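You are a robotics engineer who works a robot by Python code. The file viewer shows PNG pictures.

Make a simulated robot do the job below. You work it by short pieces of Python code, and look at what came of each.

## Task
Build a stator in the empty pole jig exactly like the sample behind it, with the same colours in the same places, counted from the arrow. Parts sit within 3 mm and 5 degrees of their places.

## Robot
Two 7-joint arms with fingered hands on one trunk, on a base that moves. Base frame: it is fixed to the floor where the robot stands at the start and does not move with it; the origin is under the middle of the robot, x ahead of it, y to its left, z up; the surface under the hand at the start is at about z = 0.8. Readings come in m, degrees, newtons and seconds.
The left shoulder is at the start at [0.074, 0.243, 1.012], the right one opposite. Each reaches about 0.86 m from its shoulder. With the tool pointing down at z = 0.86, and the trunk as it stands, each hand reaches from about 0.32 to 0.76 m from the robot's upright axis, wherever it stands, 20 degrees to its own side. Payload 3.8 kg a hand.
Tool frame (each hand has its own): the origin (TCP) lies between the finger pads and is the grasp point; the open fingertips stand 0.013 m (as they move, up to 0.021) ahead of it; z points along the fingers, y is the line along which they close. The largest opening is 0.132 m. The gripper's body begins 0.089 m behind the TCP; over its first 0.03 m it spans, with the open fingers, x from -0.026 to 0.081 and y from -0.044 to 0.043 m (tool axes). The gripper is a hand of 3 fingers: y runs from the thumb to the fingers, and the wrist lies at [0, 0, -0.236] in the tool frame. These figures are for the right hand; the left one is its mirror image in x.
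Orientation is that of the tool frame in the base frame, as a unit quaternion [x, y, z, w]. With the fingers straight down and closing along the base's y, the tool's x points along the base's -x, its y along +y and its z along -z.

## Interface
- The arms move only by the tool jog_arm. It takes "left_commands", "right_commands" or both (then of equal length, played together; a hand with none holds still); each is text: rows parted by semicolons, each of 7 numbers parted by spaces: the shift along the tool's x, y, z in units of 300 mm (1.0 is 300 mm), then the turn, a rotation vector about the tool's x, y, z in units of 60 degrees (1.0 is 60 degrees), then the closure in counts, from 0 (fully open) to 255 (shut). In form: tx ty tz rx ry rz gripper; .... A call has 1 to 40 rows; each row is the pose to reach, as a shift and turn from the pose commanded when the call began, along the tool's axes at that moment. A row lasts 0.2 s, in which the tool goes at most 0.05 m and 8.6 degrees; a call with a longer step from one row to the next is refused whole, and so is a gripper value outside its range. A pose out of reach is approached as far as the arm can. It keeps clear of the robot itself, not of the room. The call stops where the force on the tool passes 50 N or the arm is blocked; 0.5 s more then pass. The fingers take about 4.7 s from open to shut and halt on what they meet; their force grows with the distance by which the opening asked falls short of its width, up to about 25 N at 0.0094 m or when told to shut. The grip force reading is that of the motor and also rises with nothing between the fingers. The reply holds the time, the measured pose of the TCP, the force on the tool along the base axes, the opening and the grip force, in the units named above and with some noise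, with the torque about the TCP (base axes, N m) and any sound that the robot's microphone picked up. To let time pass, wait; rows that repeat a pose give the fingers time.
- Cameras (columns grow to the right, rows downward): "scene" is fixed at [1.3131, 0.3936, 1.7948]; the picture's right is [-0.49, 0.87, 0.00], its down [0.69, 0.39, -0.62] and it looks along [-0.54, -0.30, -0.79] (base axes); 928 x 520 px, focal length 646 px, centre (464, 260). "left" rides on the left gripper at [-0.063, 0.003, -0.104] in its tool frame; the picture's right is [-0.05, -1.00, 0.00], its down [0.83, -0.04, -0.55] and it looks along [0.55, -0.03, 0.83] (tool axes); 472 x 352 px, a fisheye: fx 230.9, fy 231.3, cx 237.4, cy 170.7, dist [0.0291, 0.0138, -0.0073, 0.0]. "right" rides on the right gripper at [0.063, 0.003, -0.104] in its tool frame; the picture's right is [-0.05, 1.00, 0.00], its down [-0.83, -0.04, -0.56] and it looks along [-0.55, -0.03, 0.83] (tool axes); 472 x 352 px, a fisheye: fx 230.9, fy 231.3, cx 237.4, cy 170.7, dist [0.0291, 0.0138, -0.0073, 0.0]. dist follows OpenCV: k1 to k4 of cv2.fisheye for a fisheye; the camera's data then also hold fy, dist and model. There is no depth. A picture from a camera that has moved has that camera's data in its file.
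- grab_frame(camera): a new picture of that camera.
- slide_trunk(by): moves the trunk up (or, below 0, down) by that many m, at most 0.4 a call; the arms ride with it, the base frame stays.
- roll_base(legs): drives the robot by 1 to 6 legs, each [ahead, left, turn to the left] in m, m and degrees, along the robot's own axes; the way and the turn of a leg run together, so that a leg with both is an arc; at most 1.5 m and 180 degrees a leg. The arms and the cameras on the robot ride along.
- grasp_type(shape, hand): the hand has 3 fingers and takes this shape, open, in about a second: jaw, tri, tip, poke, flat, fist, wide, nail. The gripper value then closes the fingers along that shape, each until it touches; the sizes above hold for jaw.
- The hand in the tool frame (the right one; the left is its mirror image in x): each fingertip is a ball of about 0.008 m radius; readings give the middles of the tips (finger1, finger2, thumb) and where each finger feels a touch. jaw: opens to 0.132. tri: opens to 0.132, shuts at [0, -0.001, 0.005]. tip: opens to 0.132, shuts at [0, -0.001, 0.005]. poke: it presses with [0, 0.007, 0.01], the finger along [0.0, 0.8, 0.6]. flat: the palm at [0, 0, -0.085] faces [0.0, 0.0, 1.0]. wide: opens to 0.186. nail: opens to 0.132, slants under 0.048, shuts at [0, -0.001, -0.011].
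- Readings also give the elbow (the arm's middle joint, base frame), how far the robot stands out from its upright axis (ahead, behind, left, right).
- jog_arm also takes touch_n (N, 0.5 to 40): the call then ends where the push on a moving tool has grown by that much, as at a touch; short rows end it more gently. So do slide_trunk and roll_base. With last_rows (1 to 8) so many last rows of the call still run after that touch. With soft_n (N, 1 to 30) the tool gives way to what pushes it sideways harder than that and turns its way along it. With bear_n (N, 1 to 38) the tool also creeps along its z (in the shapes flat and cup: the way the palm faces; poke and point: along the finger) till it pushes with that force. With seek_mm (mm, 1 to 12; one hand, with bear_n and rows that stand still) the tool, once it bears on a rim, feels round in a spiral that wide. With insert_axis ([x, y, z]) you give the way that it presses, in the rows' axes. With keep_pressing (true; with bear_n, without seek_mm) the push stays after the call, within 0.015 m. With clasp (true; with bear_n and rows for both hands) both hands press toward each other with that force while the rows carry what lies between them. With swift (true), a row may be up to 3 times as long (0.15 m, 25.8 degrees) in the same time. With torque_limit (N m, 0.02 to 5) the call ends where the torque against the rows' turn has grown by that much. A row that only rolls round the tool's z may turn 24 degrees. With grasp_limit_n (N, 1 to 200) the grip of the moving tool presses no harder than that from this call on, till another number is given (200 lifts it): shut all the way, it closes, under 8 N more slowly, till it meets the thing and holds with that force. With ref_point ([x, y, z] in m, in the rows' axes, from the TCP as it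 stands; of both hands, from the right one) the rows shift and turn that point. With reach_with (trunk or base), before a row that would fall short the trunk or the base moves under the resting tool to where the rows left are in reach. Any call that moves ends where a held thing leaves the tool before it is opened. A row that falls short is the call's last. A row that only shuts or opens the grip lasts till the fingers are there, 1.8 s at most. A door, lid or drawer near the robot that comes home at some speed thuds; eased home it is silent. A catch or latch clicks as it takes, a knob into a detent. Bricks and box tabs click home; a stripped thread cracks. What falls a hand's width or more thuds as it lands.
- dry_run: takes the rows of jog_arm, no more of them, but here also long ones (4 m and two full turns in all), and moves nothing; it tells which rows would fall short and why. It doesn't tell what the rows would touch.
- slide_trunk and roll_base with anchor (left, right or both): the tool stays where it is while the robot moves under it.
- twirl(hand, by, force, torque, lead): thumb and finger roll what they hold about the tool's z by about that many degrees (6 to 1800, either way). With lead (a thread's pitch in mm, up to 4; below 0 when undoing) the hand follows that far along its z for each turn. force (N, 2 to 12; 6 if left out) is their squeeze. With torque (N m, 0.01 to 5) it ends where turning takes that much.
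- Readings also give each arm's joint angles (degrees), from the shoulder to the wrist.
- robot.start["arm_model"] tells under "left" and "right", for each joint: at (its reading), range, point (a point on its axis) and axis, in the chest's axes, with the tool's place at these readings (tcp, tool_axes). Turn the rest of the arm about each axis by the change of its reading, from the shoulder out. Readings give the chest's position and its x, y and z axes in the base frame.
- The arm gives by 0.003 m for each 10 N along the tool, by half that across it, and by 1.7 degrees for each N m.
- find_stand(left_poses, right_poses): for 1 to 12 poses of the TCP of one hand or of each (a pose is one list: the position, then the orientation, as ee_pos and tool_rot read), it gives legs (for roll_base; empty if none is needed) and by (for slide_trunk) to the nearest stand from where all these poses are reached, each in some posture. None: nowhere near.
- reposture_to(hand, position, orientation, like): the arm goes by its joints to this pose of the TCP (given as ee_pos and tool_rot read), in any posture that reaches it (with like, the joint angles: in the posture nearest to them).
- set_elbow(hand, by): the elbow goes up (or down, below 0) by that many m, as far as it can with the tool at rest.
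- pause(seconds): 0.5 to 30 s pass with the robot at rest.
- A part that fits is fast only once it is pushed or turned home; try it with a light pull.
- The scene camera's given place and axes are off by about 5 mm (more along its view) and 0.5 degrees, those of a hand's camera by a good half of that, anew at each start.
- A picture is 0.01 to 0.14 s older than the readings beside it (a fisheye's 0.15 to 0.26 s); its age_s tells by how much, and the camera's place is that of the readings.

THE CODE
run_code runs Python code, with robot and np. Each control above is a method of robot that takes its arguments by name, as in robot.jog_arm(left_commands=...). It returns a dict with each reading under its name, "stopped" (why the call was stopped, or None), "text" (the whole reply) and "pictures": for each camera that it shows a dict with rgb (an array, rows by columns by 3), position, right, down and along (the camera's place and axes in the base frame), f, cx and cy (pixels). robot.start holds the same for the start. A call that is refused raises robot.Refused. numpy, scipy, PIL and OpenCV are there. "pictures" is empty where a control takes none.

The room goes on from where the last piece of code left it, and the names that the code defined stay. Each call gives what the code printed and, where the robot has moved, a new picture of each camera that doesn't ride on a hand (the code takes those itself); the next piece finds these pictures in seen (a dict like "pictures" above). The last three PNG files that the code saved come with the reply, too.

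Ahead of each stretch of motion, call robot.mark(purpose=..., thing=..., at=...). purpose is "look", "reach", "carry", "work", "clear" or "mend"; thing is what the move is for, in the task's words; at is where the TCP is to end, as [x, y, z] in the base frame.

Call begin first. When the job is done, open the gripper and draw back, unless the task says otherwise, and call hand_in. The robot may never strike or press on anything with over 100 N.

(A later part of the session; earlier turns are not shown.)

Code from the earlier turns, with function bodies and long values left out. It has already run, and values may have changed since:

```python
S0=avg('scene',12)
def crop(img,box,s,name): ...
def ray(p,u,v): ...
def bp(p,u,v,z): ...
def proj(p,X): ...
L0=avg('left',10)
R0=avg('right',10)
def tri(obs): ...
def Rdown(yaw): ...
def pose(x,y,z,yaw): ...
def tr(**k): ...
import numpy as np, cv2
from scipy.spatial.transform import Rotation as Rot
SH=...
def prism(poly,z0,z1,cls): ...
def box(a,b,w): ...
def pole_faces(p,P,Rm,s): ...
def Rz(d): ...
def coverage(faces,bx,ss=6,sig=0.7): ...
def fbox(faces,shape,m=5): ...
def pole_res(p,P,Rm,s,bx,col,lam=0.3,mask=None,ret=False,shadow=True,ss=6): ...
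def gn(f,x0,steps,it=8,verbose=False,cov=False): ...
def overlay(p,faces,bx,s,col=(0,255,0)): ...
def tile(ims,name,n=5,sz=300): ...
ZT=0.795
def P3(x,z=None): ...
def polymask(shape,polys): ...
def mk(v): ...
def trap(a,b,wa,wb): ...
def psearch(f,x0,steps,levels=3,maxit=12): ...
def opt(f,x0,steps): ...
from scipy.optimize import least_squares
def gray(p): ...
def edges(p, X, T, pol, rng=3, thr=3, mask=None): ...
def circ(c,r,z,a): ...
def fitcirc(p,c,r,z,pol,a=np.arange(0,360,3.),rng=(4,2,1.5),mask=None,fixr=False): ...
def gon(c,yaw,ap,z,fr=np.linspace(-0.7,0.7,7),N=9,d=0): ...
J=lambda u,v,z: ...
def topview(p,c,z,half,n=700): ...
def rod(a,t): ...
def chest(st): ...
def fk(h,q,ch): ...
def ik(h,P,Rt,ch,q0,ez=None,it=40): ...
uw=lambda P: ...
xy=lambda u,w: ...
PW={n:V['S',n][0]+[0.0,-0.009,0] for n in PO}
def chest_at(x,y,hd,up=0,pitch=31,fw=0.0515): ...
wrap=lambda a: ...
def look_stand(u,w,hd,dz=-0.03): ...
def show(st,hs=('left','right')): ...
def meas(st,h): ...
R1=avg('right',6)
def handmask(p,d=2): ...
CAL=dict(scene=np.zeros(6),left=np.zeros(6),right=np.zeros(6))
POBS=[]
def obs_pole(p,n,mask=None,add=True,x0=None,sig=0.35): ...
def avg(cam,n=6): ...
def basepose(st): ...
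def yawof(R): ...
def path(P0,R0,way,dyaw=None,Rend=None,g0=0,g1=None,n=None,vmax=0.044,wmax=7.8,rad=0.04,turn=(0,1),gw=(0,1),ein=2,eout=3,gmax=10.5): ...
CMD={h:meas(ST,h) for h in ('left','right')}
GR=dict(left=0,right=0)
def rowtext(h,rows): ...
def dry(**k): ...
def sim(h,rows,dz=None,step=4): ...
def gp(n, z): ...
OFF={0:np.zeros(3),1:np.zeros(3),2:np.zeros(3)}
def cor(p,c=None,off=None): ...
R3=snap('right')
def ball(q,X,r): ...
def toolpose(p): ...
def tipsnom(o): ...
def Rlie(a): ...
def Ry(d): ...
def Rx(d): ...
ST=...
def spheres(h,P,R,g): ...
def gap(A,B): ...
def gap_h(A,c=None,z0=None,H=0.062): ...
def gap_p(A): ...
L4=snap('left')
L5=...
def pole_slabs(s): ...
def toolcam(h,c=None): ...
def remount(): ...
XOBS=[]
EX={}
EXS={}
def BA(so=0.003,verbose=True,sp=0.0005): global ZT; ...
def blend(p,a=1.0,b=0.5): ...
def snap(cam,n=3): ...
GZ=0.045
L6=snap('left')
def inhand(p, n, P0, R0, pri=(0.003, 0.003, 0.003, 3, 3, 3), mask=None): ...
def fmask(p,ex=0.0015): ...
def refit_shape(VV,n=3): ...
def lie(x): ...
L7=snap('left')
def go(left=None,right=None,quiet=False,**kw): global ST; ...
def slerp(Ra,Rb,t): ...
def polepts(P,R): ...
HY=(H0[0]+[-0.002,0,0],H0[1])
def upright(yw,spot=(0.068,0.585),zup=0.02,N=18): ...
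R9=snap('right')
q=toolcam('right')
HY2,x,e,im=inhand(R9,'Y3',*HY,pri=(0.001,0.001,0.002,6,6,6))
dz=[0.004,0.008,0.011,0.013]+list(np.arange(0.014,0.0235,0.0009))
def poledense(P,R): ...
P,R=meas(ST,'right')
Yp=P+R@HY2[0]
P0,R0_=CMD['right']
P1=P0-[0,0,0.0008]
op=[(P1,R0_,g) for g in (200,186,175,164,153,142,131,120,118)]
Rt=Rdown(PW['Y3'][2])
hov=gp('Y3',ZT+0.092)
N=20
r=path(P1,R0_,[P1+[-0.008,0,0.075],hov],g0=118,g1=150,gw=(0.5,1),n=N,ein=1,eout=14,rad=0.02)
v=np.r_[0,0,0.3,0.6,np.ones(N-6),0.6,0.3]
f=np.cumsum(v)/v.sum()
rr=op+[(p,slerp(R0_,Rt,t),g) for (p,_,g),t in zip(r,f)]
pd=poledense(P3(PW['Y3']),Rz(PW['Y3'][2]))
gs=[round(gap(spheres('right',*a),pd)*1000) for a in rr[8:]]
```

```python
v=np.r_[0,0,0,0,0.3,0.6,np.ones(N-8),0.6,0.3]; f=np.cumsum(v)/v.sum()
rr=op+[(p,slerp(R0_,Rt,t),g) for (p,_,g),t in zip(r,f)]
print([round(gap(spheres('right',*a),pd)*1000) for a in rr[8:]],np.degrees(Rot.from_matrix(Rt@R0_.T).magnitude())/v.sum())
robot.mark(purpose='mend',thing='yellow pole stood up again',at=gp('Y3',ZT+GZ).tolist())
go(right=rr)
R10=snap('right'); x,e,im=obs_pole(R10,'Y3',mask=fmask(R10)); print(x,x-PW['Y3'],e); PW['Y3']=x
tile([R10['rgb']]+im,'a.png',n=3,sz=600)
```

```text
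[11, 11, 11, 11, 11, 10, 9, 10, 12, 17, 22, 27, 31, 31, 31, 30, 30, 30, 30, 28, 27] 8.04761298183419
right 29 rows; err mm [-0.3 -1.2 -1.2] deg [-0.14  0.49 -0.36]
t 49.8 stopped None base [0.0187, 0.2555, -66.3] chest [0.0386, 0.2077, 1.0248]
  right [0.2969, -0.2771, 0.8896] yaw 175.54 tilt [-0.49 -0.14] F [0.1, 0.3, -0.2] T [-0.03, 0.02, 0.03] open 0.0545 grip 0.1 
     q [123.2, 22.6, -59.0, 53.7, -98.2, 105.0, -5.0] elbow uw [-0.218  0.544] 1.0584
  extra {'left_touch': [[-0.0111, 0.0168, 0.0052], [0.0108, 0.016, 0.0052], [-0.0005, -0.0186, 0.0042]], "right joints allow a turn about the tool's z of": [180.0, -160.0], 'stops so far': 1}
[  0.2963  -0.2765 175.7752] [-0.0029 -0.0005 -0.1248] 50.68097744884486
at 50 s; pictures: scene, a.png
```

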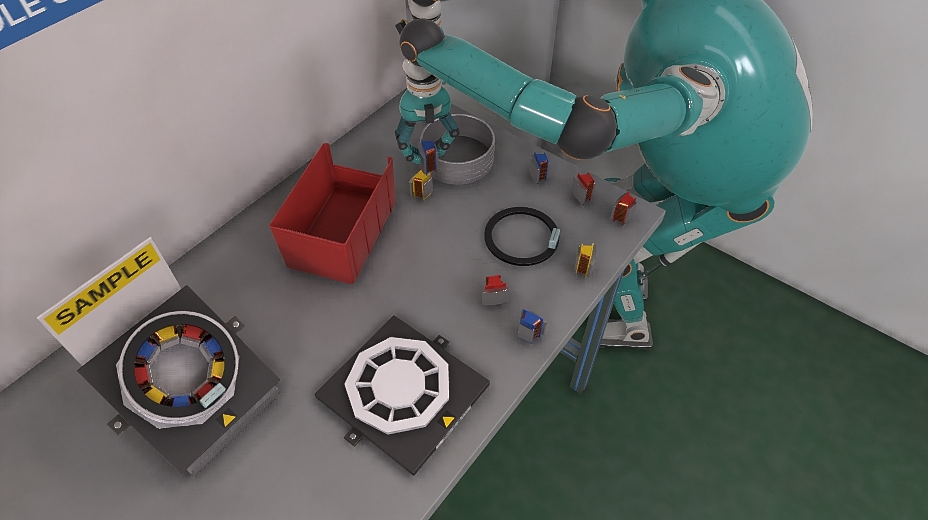

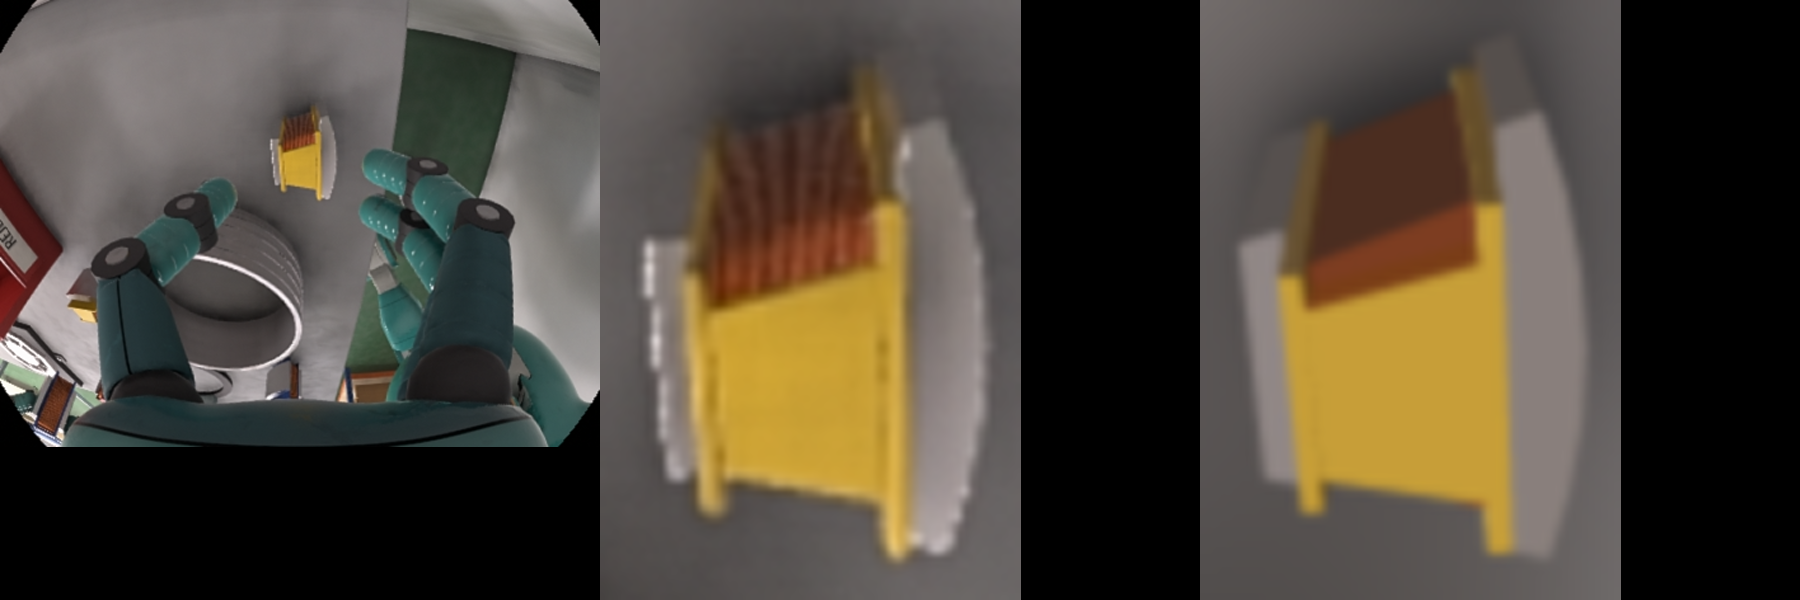

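```python
def inhand3(p,n,P0,R0,free=(0,1,5)):
    h=p['cam']; q=toolcam(h); q.update(rgb=p['rgb'],sig=p['sig']); m=handmask(p,1); c=np.array([0.002,0,0.04]); free=list(free)
    def po(y):
        x=np.zeros(6); x[free]=y; R=R0@cv2.Rodrigues(np.radians(x[3:]))[0]; return P0+R0@(c+x[:3])-R@c,R
    bx=fbox(pole_faces(q,P0,R0,SH),p['rgb'].shape,4); st=np.array([3e-4]*3+[0.7]*3)[free]
    f=lambda x,lam=1:pole_res(q,*po(x),SH,bx,n[0],mask=m,lam=lam,ss=5,shadow=True)
    x,e=gn(lambda x:f(x,30),np.zeros(len(free)),st*1.5,it=10); x,e=opt(f,x,st)
    return po(x),x,e,overlay(q,pole_faces(q,*po(x),SH),bx,6)
HOLD={}; GP={}
def grip(h,n):
    tg=gp(n,ZT+GZ); Rt=Rdown(PW[n][2])
    r=path(*CMD[h],[tg+[0,0,0.028],tg],Rend=Rt,g0=GR[h],vmax=0.018,ein=1,eout=2)+[(tg,Rt,215)]*2
    go(**{h:r},grasp_limit_n=20)
    p=snap(h); P,R=meas(ST,h); P=(P+CMD[h][0])/2; R=slerp(R,CMD[h][1],0.5); H0=(R.T@(P3(PW[n])-P),R.T@Rz(PW[n][2]))
    HOLD[h],x,e,im=inhand3(p,n,*H0); GP[n]=p; print('in hand',(HOLD[h][0]*1000).round(1),'moved',x,round(e))
    return p,im
p,im=grip('right','Y3')
if 0.027<ST['right_opening']<0.036:
    Pc=np.r_[xy(0.036,0.412),0.945]
    robot.mark(purpose='carry',thing='yellow and blue poles',at=[0.898,0.098,0.856])
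    rr=path(*CMD['right'],[CMD['right'][0]+[0,0,0.09],Pc],Rend=Rdown(153.6),g0=215,turn=(0.3,1),vmax=0.035)
    go(right=rr)
tile([p['rgb'],im,snap('right')['rgb']],'a.png',n=3,sz=600)
```

```text
right 7 rows; err mm [ 0.9 -0.5 -1.1] deg [ 0.01  0.16 -0.07]
t 52.7 stopped None base [0.0187, 0.2555, -66.3] chest [0.0387, 0.2075, 1.0248]
  right [0.2952, -0.2769, 0.8427] yaw 175.70 tilt [-0.16  0.01] F [-0.3, 0.1, 0.1] T [-0.01, 0.0, 0.02] open 0.0314 grip 20.0 
     q [118.3, 23.4, -60.5, 57.5, -99.7, 101.0, -3.9] elbow uw [-0.226  0.552] 1.0274
  extra {'left_mean force': [-0.15, 0.16, -3.11], 'left_touch': [[-0.0106, 0.0166, 0.0037], [0.0107, 0.0159, 0.0045], [-0.0001, -0.0183, 0.0039]], 'right_mean force': [-0.07, 0.07, 0.12], 'right_touch': [[0.0121, 0.0182, 0.0056], [-0.0112, 0.0188, 0.0046], [0.0002, -0.016, 0.0028]], "right joints allow a turn about the tool's z of": [180.0, -160.0], 'stops so far': 1}
in hand [-4.9 -0.8 44.2] moved [ 0.0007 -0.0046 -1.0846] 71
right 10 rows; err mm [-0.7 -0.9 -0.5] deg [-0.38  0.17  0.16]
t 55.6 stopped None base [0.0187, 0.2555, -66.4] chest [0.0387, 0.2076, 1.025]
  right [0.2857, -0.1087, 0.9445] yaw 153.76 tilt [-0.17 -0.38] F [0.0, 0.1, -3.1] T [-0.01, -0.02, 0.03] open 0.0306 grip 20.0 
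     q [136.2, 27.8, -70.5, 84.8, -74.6, 98.6, 48.7] elbow uw [-0.23   0.538] 1.1306
  extra {'left_touch': [[-0.0111, 0.0158, 0.0055], [0.0111, 0.0163, 0.0048], [0.0, -0.0181, 0.0044]], 'right_touch': [[0.0116, 0.0171, 0.005], [-0.0105, 0.0179, 0.0046], [0.0004, -0.0176, 0.0039]], "right joints allow a turn about the tool's z of": [140.0, -220.0], 'stops so far': 1}
at 56 s; pictures: scene, a.png
```

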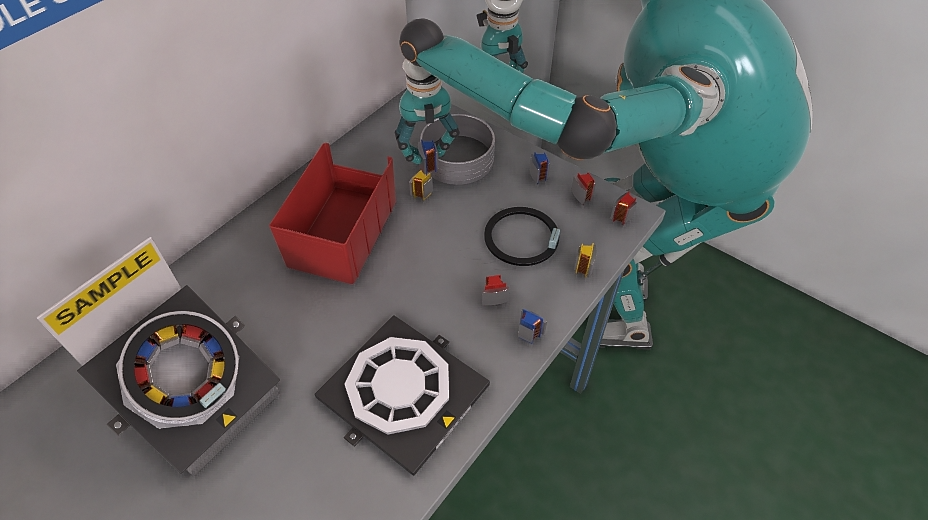

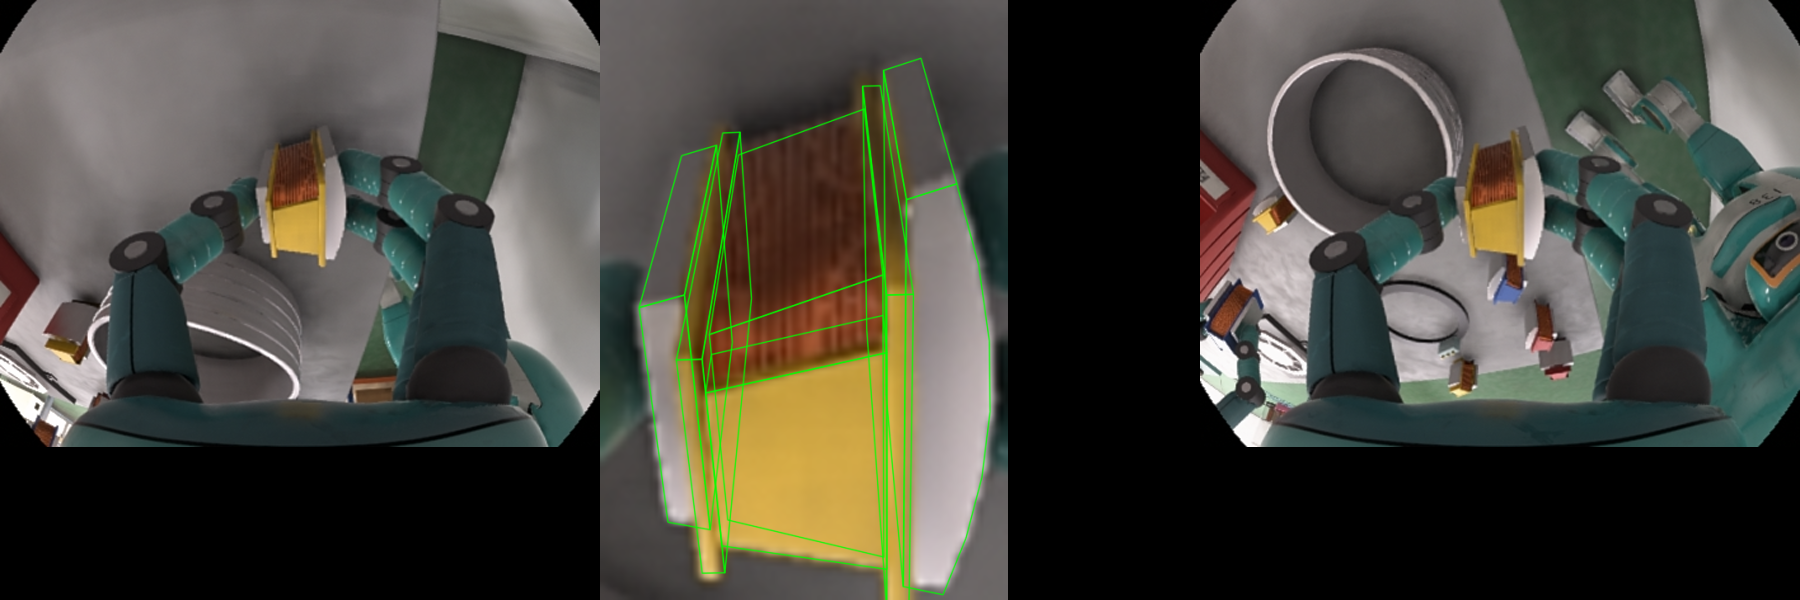

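```python
R11=GP['Y3']; R12=snap('right'); L12=snap('left')
def heldmask(p,H,ex=4):
    q=toolcam(p['cam']); m=np.zeros(p['rgb'].shape[:2],np.uint8)
    uv=np.vstack([f[0] for f in pole_faces(q,*H,SH)]); cv2.fillConvexPoly(m,cv2.convexHull(np.round(uv).astype(np.int32)),1)
    return 1-cv2.dilate(m,np.ones((2*ex+1,2*ex+1),np.uint8))
HOLD['left'],x,e,im=inhand3(L6,'B3',np.array([-0.0007,-0.0018,0.0445]),Rdown(0).T@Rz(0)); print(HOLD['left'][0],x)
EX['hous']=np.array([0.392,-0.148,ZT+0.06,0.080,0.0755]); EXS['hous']=np.full(5,1e-3)
def add_circle(p,key,mask,specs,sig=0.25,nk=10,rng=(5,2.5,1.5)):
    q=cor(p); D=[]; X=EX[key]; a=np.arange(0,360,2.)
    for ir,iz,pol in specs:
        k=max(1,0.2/np.linalg.norm(q['position']-X[:3]))
        x,_,_=fitcirc(q,X,X[ir],X[iz],pol,a=a,rng=[r*k for r in rng],mask=mask)
        e,n,ok=edges(q,circ(x,x[2],X[iz],a),circ(x,x[2],X[iz],a+0.5),pol,1.5,mask=mask)
        ok&=np.abs(((proj(q,circ(x,x[2],X[iz],a))-e)*n).sum(1))<0.8
        D.append((ir,iz,a[ok],e[ok],n[ok]))
    N=sum(len(d[2]) for d in D); s=sig*np.sqrt(max(N/nk,1))
    XOBS.append((p,key,lambda q,X:np.concatenate([((proj(q,circ(X,X[ir],X[iz],a))-e)*n).sum(1) for ir,iz,a,e,n in D])/s))
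    im=cv2.resize(p['rgb'],None,fx=2,fy=2)
    for d in D:
        for u in d[3]: cv2.circle(im,tuple(np.round(u*2-0.5).astype(int).tolist()),1,(0,255,0) if d[0]==3 else (255,0,0),-1)
    return im
XOBS.clear(); ims=[]
for p in (R0,R1,R3,R10,R11,R12,L0,L4,L5,L6,L7):
    m=fmask(p) if p['cam']+'_opening' in p['st'] else handmask(p,5)
    if p in (R11,R12) if False else (p is R11 or p is R12): m=m*heldmask(p,HOLD['right'])
    if p is L6 or p is L7: m=m*heldmask(p,HOLD['left'])
    ims.append(add_circle(p,'hous',m,[(3,2,-1),(4,2,1)]))
add_circle(S0,'hous',None,[(3,2,-1),(4,2,1)])
tile(ims,'a.png',n=4,sz=470)
ims=[]
for p,ns in ((R12,('R1','Y1','Y2')),(R11,('Y2','Y3')),(L7,('Y2','B1','R3')),(L6,('B3',))):
    for n in ns:
        x,e,im=obs_pole(p,n,sig=0.8 if n[1]=='3' and n!='R3' else 0.35); ims+=im; print(p['cam'],n,x,x-PW[n],round(e))
tile(ims,'b.png',n=6,sz=220)
BA(so=0.0015,sp=0.0007)
for nm in 'R0 R1 R2 R3 R10 R11 R12 L0 L1 L2 L4 L5 L6 L7'.split(): p=globals()[nm]; print(nm,(p['A0']@p['d'][:3]*1000).round(1),p['d'][3:].round(2),'cam-ee',((p['position']-p['p0'])/0.65*1000).round(1))
```

```text
[ 0.0005 -0.0021  0.0445] [-0.0003  0.0012  0.2915]
right R1 [  0.3647   0.1397 323.5334] [ 0.001  -0.0011  0.3348] 79
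right Y1 [  0.5404   0.2124 105.9289] [-0.0004 -0.0023 -0.1911] 80
right Y2 [  0.5237  -0.1579 263.5963] [ 0.0007 -0.0002  1.1959] 218
right Y2 [  0.5236  -0.1554 262.4899] [0.0006 0.0024 0.0895] 317
right Y3 [  0.296   -0.2724 174.7292] [-0.0003  0.0041 -1.046 ] 66
left Y2 [  0.5223  -0.1568 263.0045] [-0.0007  0.001   0.604 ] 26
left B1 [  0.3519   0.0348 313.6111] [-0.0025  0.0005 -0.1172] 20
left R3 [ 0.6855  0.0984 38.6904] [-0.002  -0.0009 -0.965 ] 55
left B3 [  0.3947  -0.2986 330.1196] [ 0.0009  0.002  -0.114 ] 40
scene [ 0.0001 -0.002  -0.0002  0.1363 -0.2084 -0.3561] [0.003  0.0029 0.0026 0.1244 0.1233 0.0986]
left [-0.0012 -0.0004 -0.0052 -0.1179  0.0136  0.1583] [0.0004 0.0006 0.0009 0.0702 0.0798 0.0694]
right [ 0.0016  0.002  -0.0015 -0.2208  0.1015 -0.1383] [0.0004 0.0006 0.0009 0.0644 0.069  0.0682]
ZT 0.7993 +- 0.0011 cost 263 prior 46 off {0: array([ 0.0001,  0.0001, -0.0518]), 1: array([ 0.0008,  0.0001, -0.0506]), 2: array([0., 0., 0.])}
hous [ 0.3917 -0.149   0.861   0.0803  0.0757] [0.0003 0.0004 0.0011 0.0001 0.0001]
R0 [-0.3  0.4 -0.3] [ 0.01 -0.   -0.  ] cam-ee [1.5 0.8 0.7]
R1 [ 0.2  0.1 -0.1] [ 0.02 -0.02  0.01] cam-ee [0.  1.1 0.7]
R2 [-0.3 -0.5  0.1] [-0.02 -0.03  0.01] cam-ee [-0.1  0.6  2. ]
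R3 [-0.2  0.6 -0.1] [0.   0.03 0.01] cam-ee [-1.2  1.9  0. ]
R10 [-0.6  1.4  1.4] [-0.04  0.03 -0.02] cam-ee [0.7 1.2 0.5]
R11 [-0.3 -1.6 -0.8] [ 0.   -0.03  0.  ] cam-ee [-0.7  0.2  0.2]
R12 [ 0.1  0.4 -0.1] [ 0.    0.03 -0.01] cam-ee [-0.4  1.2  1.2]
L0 [ 0.3 -0.3  0.1] [-0.01  0.02  0.01] cam-ee [-0.8  0.3  0.4]
L1 [ 0.  -0.1  0.6] [-0.02  0.03  0.  ] cam-ee [-1.6  0.9  1.4]
L2 [ 0.4 -0.7  0.1] [ 0.02 -0.03  0.06] cam-ee [-1.1  1.9  1. ]
L4 [-0.7  0.6 -0.8] [ 0.05  0.08 -0.09] cam-ee [-0.3 -0.8 -0.6]
L5 [0.6 0.8 0.5] [-0.01 -0.02  0.  ] cam-ee [ 0.  -0.5 -0.5]
L6 [ 0.1 -0.8 -0.2] [-0.01 -0.03  0.01] cam-ee [-1.   0.2  0.2]
L7 [ 0.5  0.1 -0.4] [-0.03 -0.04  0.02] cam-ee [ 0.1 -1.5  0.1]
at 56 s; pictures: a.png, b.png
```

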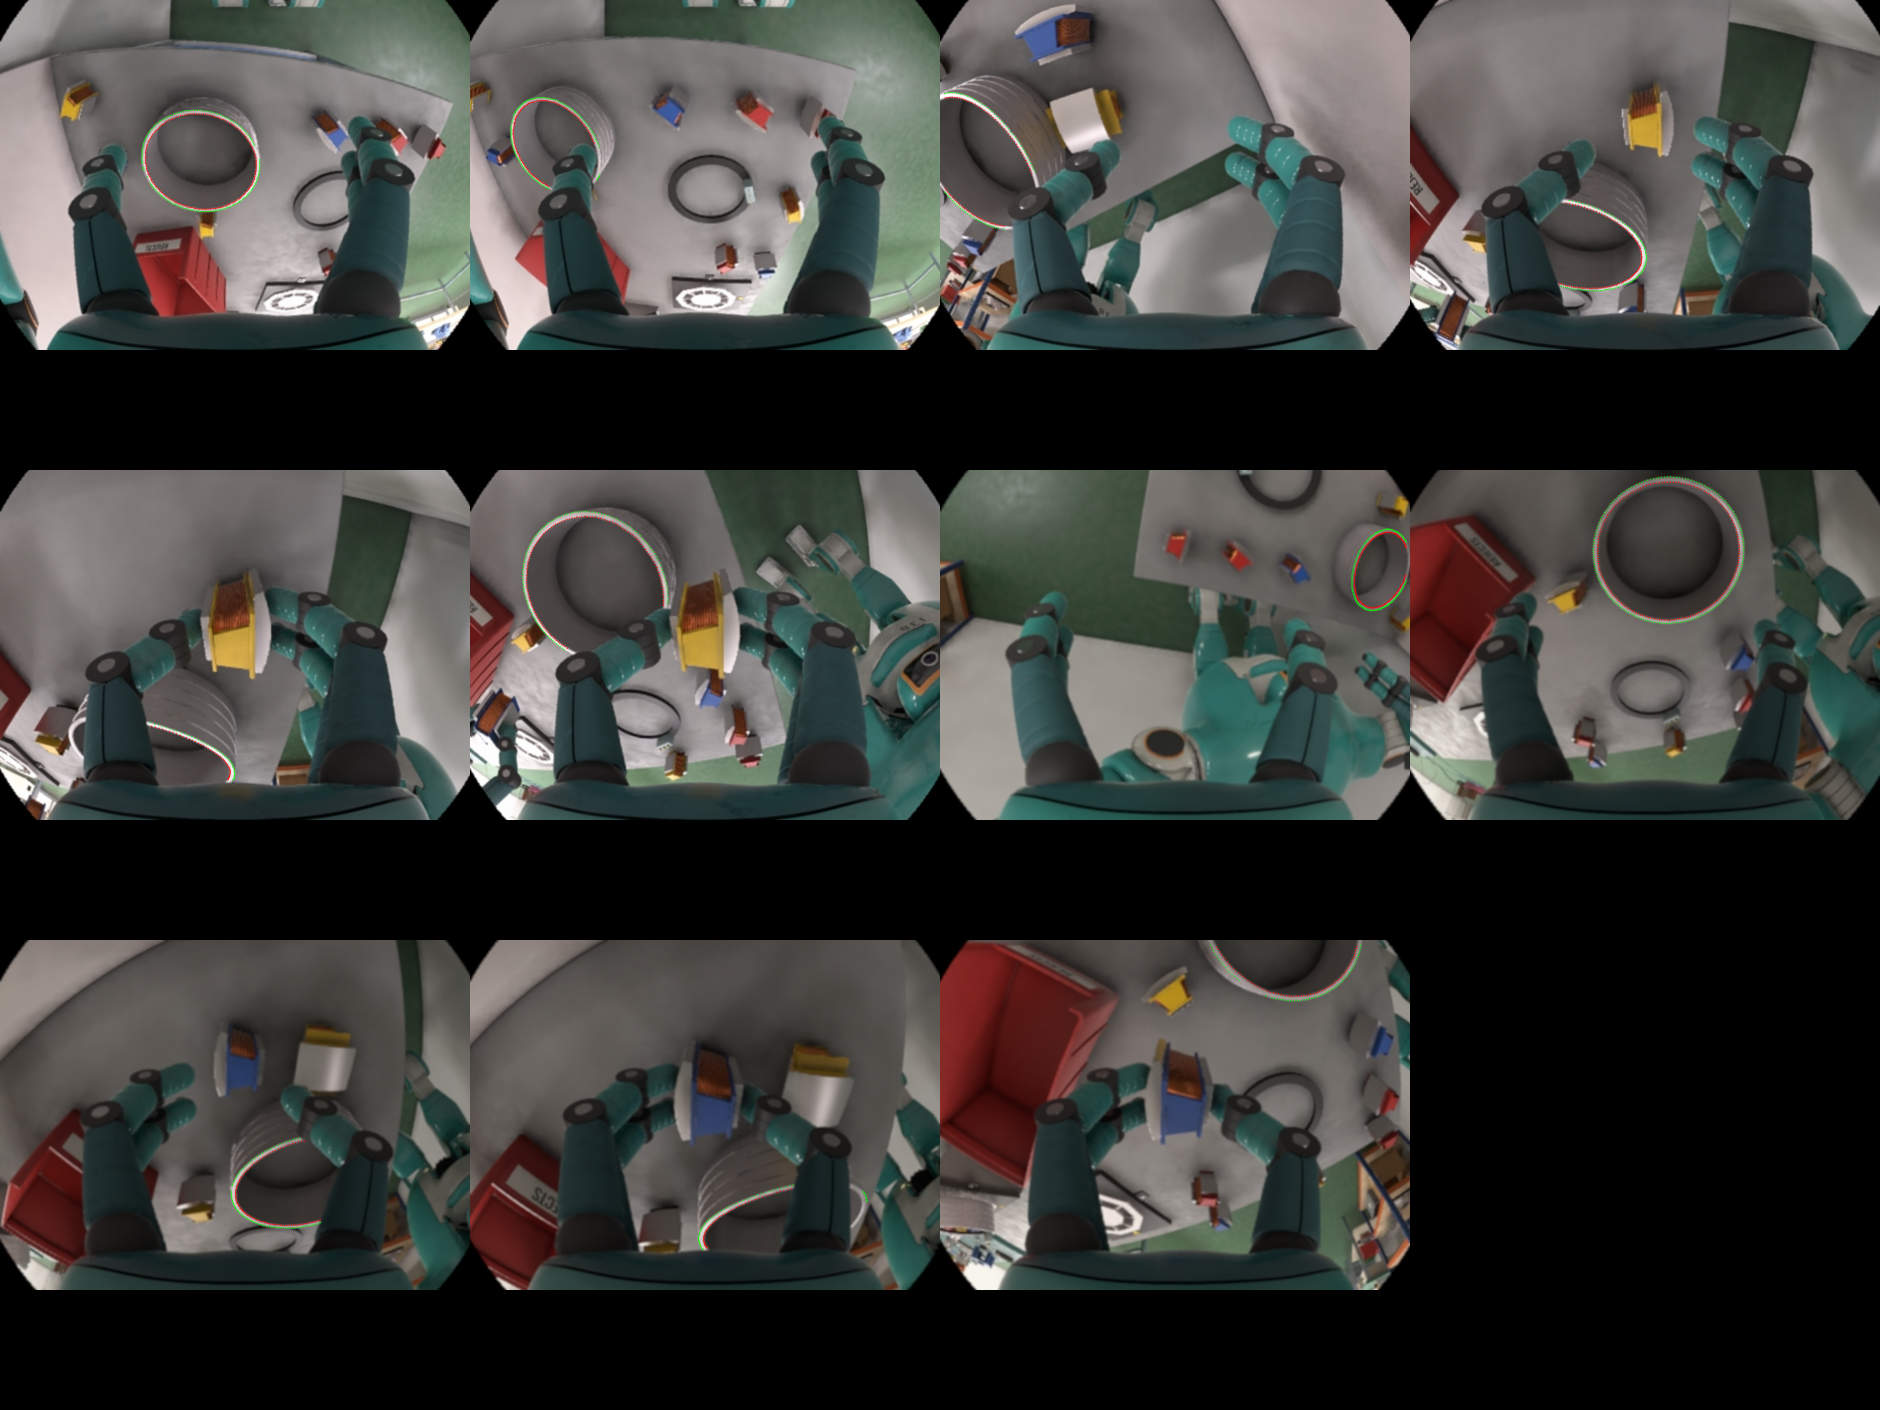

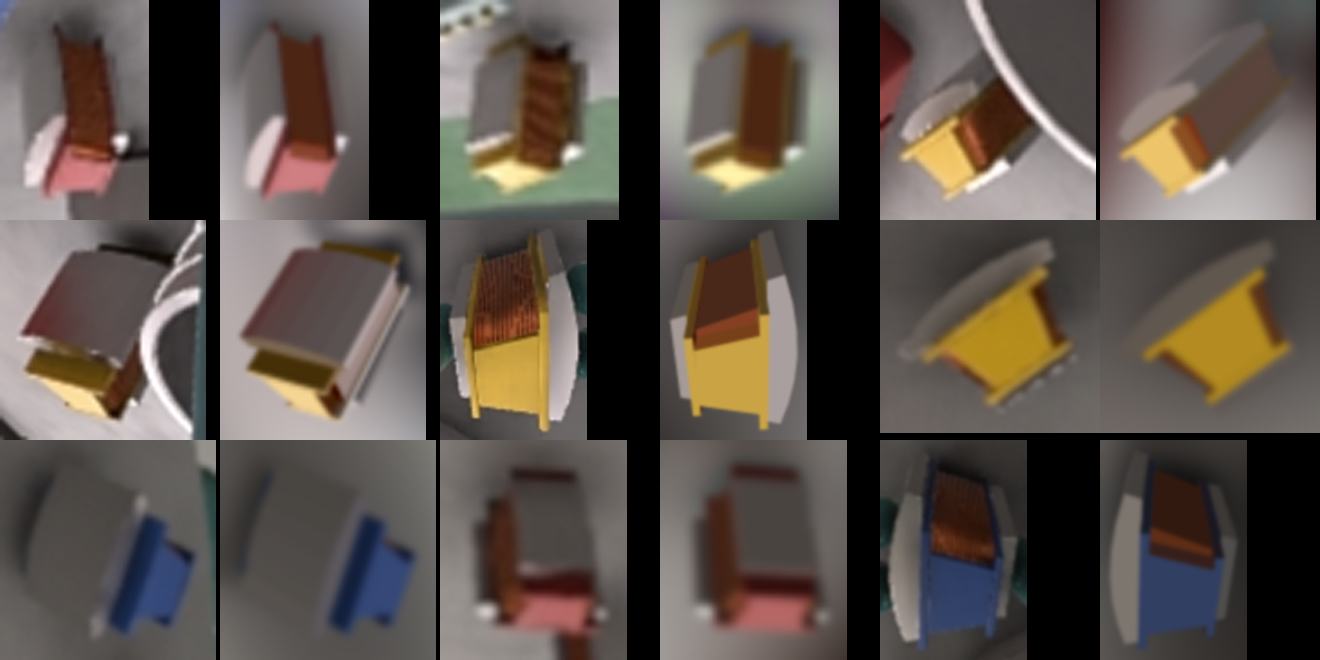

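```python
def legs_for(pts):
    b,hd=basepose(ST); out=[]
    for u,w,h2 in pts:
        d=Rz(-hd)[:2,:2]@(xy(u,w)-b); t=np.radians(h2-hd) if h2 is not None else 0
        if abs(t)>1e-3: d=np.linalg.solve(np.array([[np.sin(t),-(1-np.cos(t))],[1-np.cos(t),np.sin(t)]])/t,d)
        out.append([round(float(d[0]),4),round(float(d[1]),4),round(float(np.degrees(t)),2)]); b=xy(u,w); hd+=np.degrees(t)
    return out
look_stand(0.465,-0.315,-98.4)
lg=legs_for([(-0.31,-0.10,None),(-0.10,-0.325,-98.4),(0.465,-0.315,None)]); print(lg)
robot.mark(purpose='carry',thing='yellow and blue poles',at=[0.898,0.098,0.856])
ST=robot.roll_base(legs=lg); show(ST); print(basepose(ST),uw(basepose(ST)[0]))
CMD={h:meas(ST,h) for h in CMD}; STAND=3; OFF[3]=np.zeros(3)
L13=snap('left'); R13=snap('right')
tile([L13['rgb'],R13['rgb']],'a.png',n=2,sz=900)
```

```text
stand 0.465 -0.315 -98.4 0.817 0.549
   B1: j2 80 j4 83 j7 154 j2 83 j4 79 j7 151 d0.69 | R1: j2 94 j4 108 j7 154 j2 101 j4 105 j7 150 d0.61 | R2: j2 123 j4 128 j7 -136! j2 117 j4 124 j7 -139 d0.54
   Y1: j2 84 j4 137 j7 52 j2 91 j4 133 j7 48 d0.43 | R3: j2 52 j4 109 j7 125 j2 55 j4 105 j7 122 d0.47 | B2: j2 48 j4 125 j7 7 j2 52 j4 121 j7 4 d0.37
   Y2: j2 22 j4 2 j7 -177! j2 32 j4 22 j7 -167! d0.76 | hous: j2 33 j4 2 j7 -106! j2 49 j4 28 j7 -91! d0.82 | bus: j2 81 j4 121 j7 45 j2 86 j4 117 j7 41 d0.51
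   p81R: j2 10 j4 73 j7 90 j2 13 j4 69 j7 87 d0.46 | p121Y: j2 16 j4 80 j7 50 j2 20 j4 76 j7 47 d0.46 | p161B: j2 19 j4 77 j7 4 j2 22 j4 73 j7 1 d0.49
   p201R: j2 16 j4 65 j7 -44 j2 18 j4 60 j7 -47 d0.53 | p241Y: j2 6 j4 46 j7 -93 j2 8 j4 38 j7 -99 d0.56 | p281B: j2 -8 j4 20 j7 -145 j2 -13 j4 2 j7 -155! d0.57
   p321R: j2 -16 j4 9 j7 173! j2 -15 j4 2 j7 169! d0.56 | p1Y: j2 -6 j4 38 j7 151 j2 -5 j4 27 j7 143 d0.53 | p41B: j2 1 j4 58 j7 123 j2 4 j4 53 j7 120 d0.49
   Lp161: j2 62 j4 112 j7 155 j2 66 j4 109 j7 152 d0.49 | Lp281: j2 68 j4 100 j7 -102 j2 71 j4 96 j7 -106 d0.57 | Lp41: j2 79 j4 123 j7 28 j2 84 j4 119 j7 25 d0.49
[[-0.1779, 0.0784, 0.0], [-0.1606, 0.2673, -31.95], [0.01, 0.565, 0.0]]
t 64.7 stopped None base [0.8128, 0.5419, -98.8] chest [0.8055, 0.4926, 1.0255]
  left [1.0617, -0.058, 0.9595] yaw 281.82 tilt [ 0.14 -0.22] F [-0.1, 0.5, -3.1] T [0.01, -0.04, 0.0] open 0.0295 grip 17.6 
     q [138.5, 82.7, -93.5, 85.1, -70.5, 96.5, -128.2] elbow uw [ 0.928 -0.017] 1.1497
  right [0.8451, 0.0949, 0.944] yaw 121.43 tilt [-0.44 -0.12] F [0.1, -0.2, -3.4] T [0.03, 0.0, 0.01] open 0.0288 grip 19.9 
     q [136.1, 27.8, -70.5, 84.9, -74.6, 98.6, 48.8] elbow uw [0.267 0.093] 1.1288
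  extra {'left_touch': [[-0.0114, 0.0172, 0.0053], [0.0102, 0.0158, 0.0051], [0.0005, -0.0181, 0.0041]], 'right_touch': [[0.011, 0.0172, 0.0052], [-0.0114, 0.0173, 0.0052], [0.0002, -0.0171, 0.004]], 'stops so far': 1}
(array([0.8134, 0.5435]), np.float64(-98.79538842273844)) [ 0.4621 -0.3093]
at 65 s; pictures: scene, a.png
```

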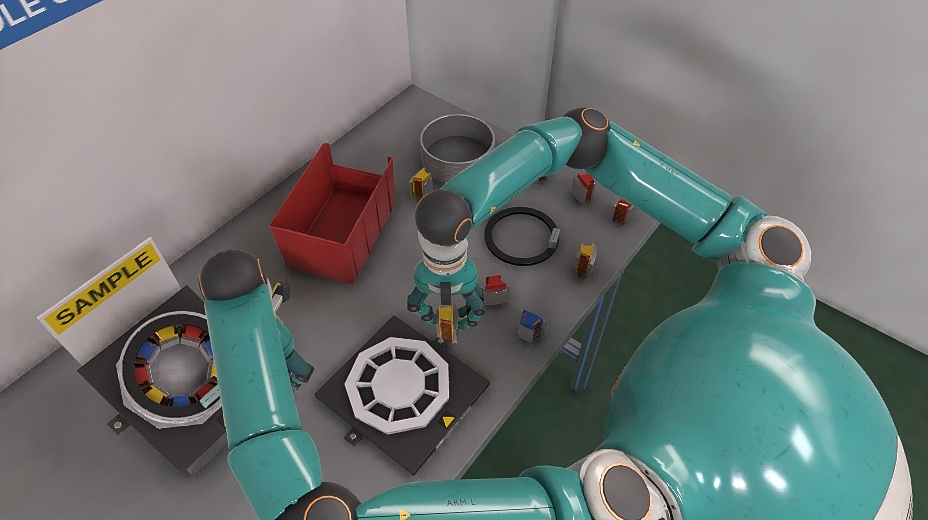

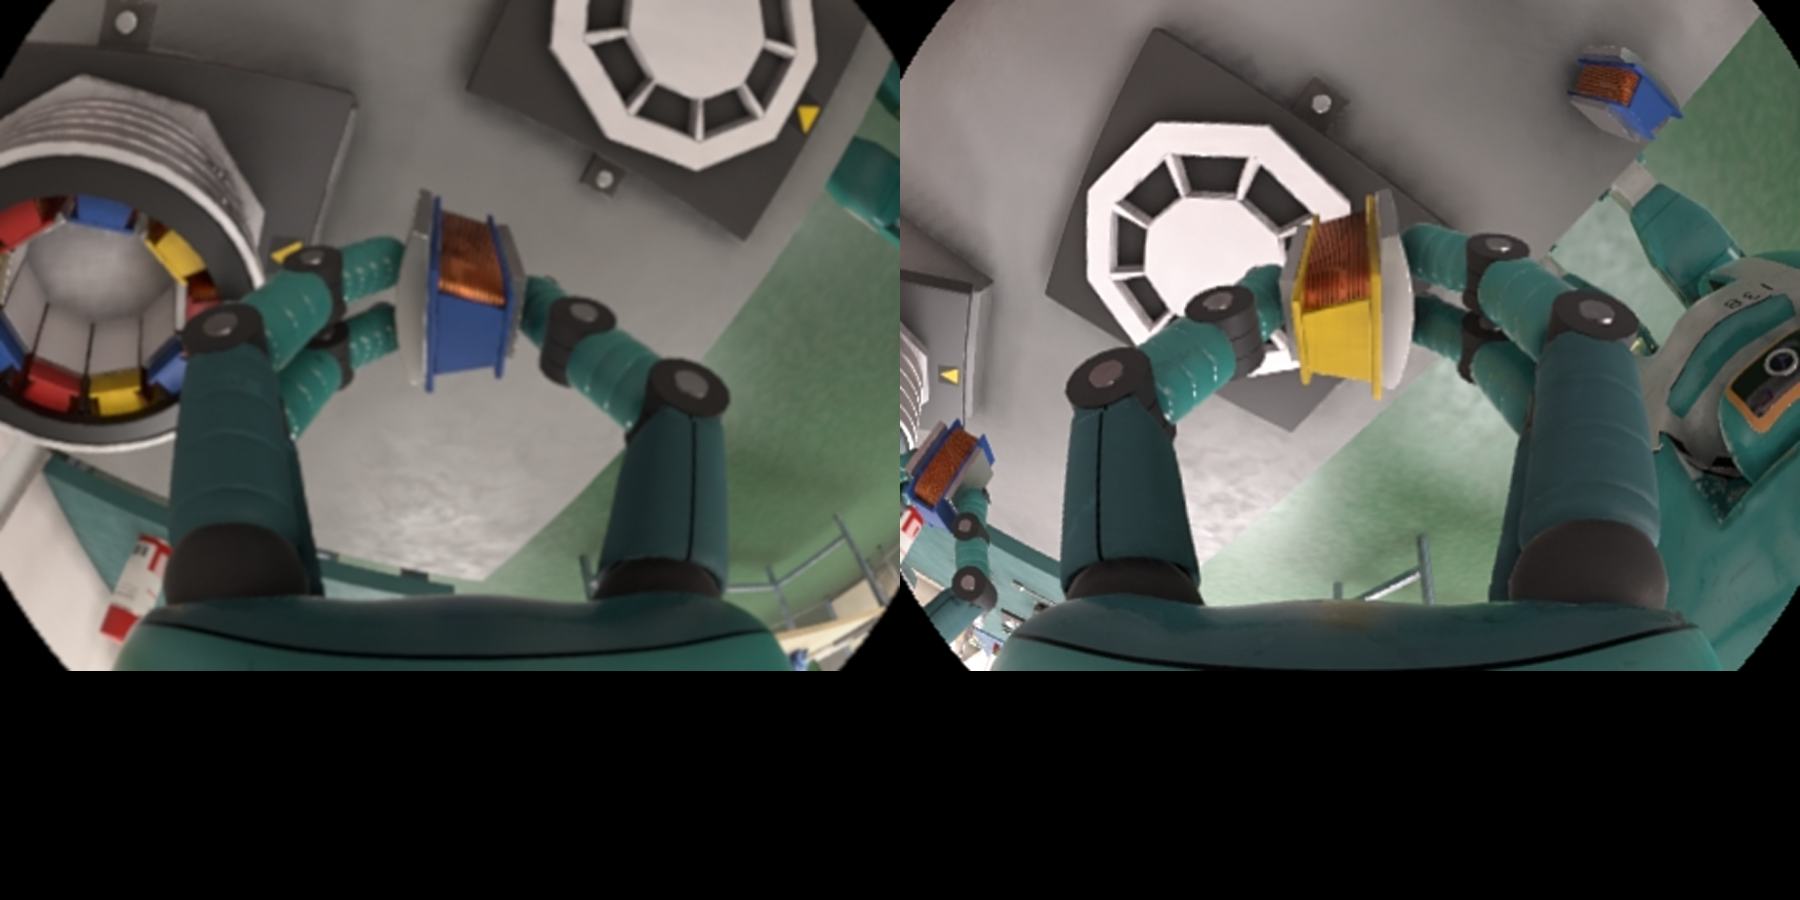

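```python
EX['jig']=np.array([0.928,0.046,ZT+0.021,81.6,0.0855,ZT+0.012]); EXS['jig']=np.array([1e-3,1e-3,1e-3,0.3,1e-3,1e-3])
FR=np.linspace(-0.8,0.8,9)
def jigpts(X,front,d=0):
    G=gon(X,X[3],X[4],X[2],FR,d=d); G[front,2]=X[5]; return G
def jig_edges(p,mask,rng=(8,4,2,1.5),useb=True):
    q=cor(p); X=EX['jig'].copy(); nr=np.repeat([Rz(X[3]+40*k)[:2,0] for k in range(9)],len(FR),0)
    s=nr@(q['position'][:2]-X[:2])-X[4]; hgt=q['position'][2]-X[2]; front=s>0
    use=(s<-0.02*hgt)|((s>0.2*hgt)&useb)
    for g in rng:
        e,n,ok=edges(q,jigpts(X,front),jigpts(X,front,1e-3),-1,g,thr=12,mask=mask); ok&=use
        def mkx(y): return X+[y[0],y[1],y[2],y[3],0,y[2]]
        o=least_squares(lambda y:np.r_[((proj(q,jigpts(mkx(y),front))-e)*n).sum(1)[ok],(mkx(y)-EX['jig'])[:4]/[0.02,0.02,0.01,3]],np.zeros(4),loss='cauchy',f_scale=0.2*g,x_scale=[1e-3,1e-3,1e-3,0.5]); X=mkx(o.x)
    ok&=np.abs(((proj(q,jigpts(X,front))-e)*n).sum(1))<0.7
    return X,e,n,ok,front,np.median(np.abs(o.fun))
def add_jig(p,mask,sig=0.25,nk=8,useb=True):
    X,e,n,ok,front,r=jig_edges(p,mask,useb=useb); s=sig*np.sqrt(max(ok.sum()/nk,1))
    XOBS.append((p,'jig',lambda q,X:((proj(q,jigpts(X,front))-e)*n).sum(1)[ok]/s)); print('jig',p['cam'],X,ok.sum(),round(r,2)); return X
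def fullmask(p): return fmask(p)*heldmask(p,HOLD[p['cam']])
add_jig(S0,None); add_jig(R13,fullmask(R13)); add_jig(L13,fullmask(L13)); add_jig(R1,handmask(R1))
print(obs_pole(R13,'B2',mask=np.ones((352,472)))[0],PW['B2'])
BA(so=0.001,sp=0.001)
X=EX['jig']
tile([topview(cor(p,CAL[p['cam']]+p['d']),X,X[2],0.1,900) for p in (R13,L13)],'a.png',n=2,sz=900)
crop(R13['rgb'],(85,55,275,215),8,'b.png'); crop(L13['rgb'],(0,20,200,260),5,'c.png')
```

```text
jig scene [ 0.9206  0.041   0.8054 81.8351  0.0855  0.7964] 61 0.07
jig right [ 0.9312  0.0454  0.8162 81.8202  0.0855  0.8072] 35 0.16
jig left [ 0.9259  0.0483  0.8197 81.8507  0.0855  0.8107] 32 0.05
jig right [ 0.9627  0.0456  0.8124 81.3492  0.0855  0.8034] 50 0.35
[  0.7267   0.192  178.8252] [  0.7274   0.1914 177.3653]
scene [-0.0026 -0.0029  0.0001  0.0956 -0.0897 -0.3558] [0.0029 0.0025 0.0026 0.1033 0.12   0.1004]
left [-0.0012 -0.0004 -0.005  -0.1236 -0.0187  0.1471] [0.0005 0.0006 0.001  0.0724 0.0892 0.0779]
right [ 0.0015  0.0021 -0.0014 -0.1829  0.0916 -0.1658] [0.0005 0.0006 0.0009 0.0614 0.0717 0.0762]
ZT 0.7990 +- 0.0011 cost 297 prior 38 off {0: array([-0.0006,  0.0014, -0.2013]), 1: array([ 0.0002,  0.0014, -0.1811]), 2: array([-0.0011,  0.0012, -0.1127]), 3: array([0., 0., 0.])}
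hous [ 0.3903 -0.148   0.8608  0.0802  0.0757] [0.0013 0.0013 0.0011 0.0001 0.0001]
jig [ 0.9276  0.0466  0.8223 81.8944  0.0845  0.8193] [0.0008 0.0009 0.0014 0.2811 0.0003 0.0013]
at 65 s; pictures: a.png, b.png, c.png
```

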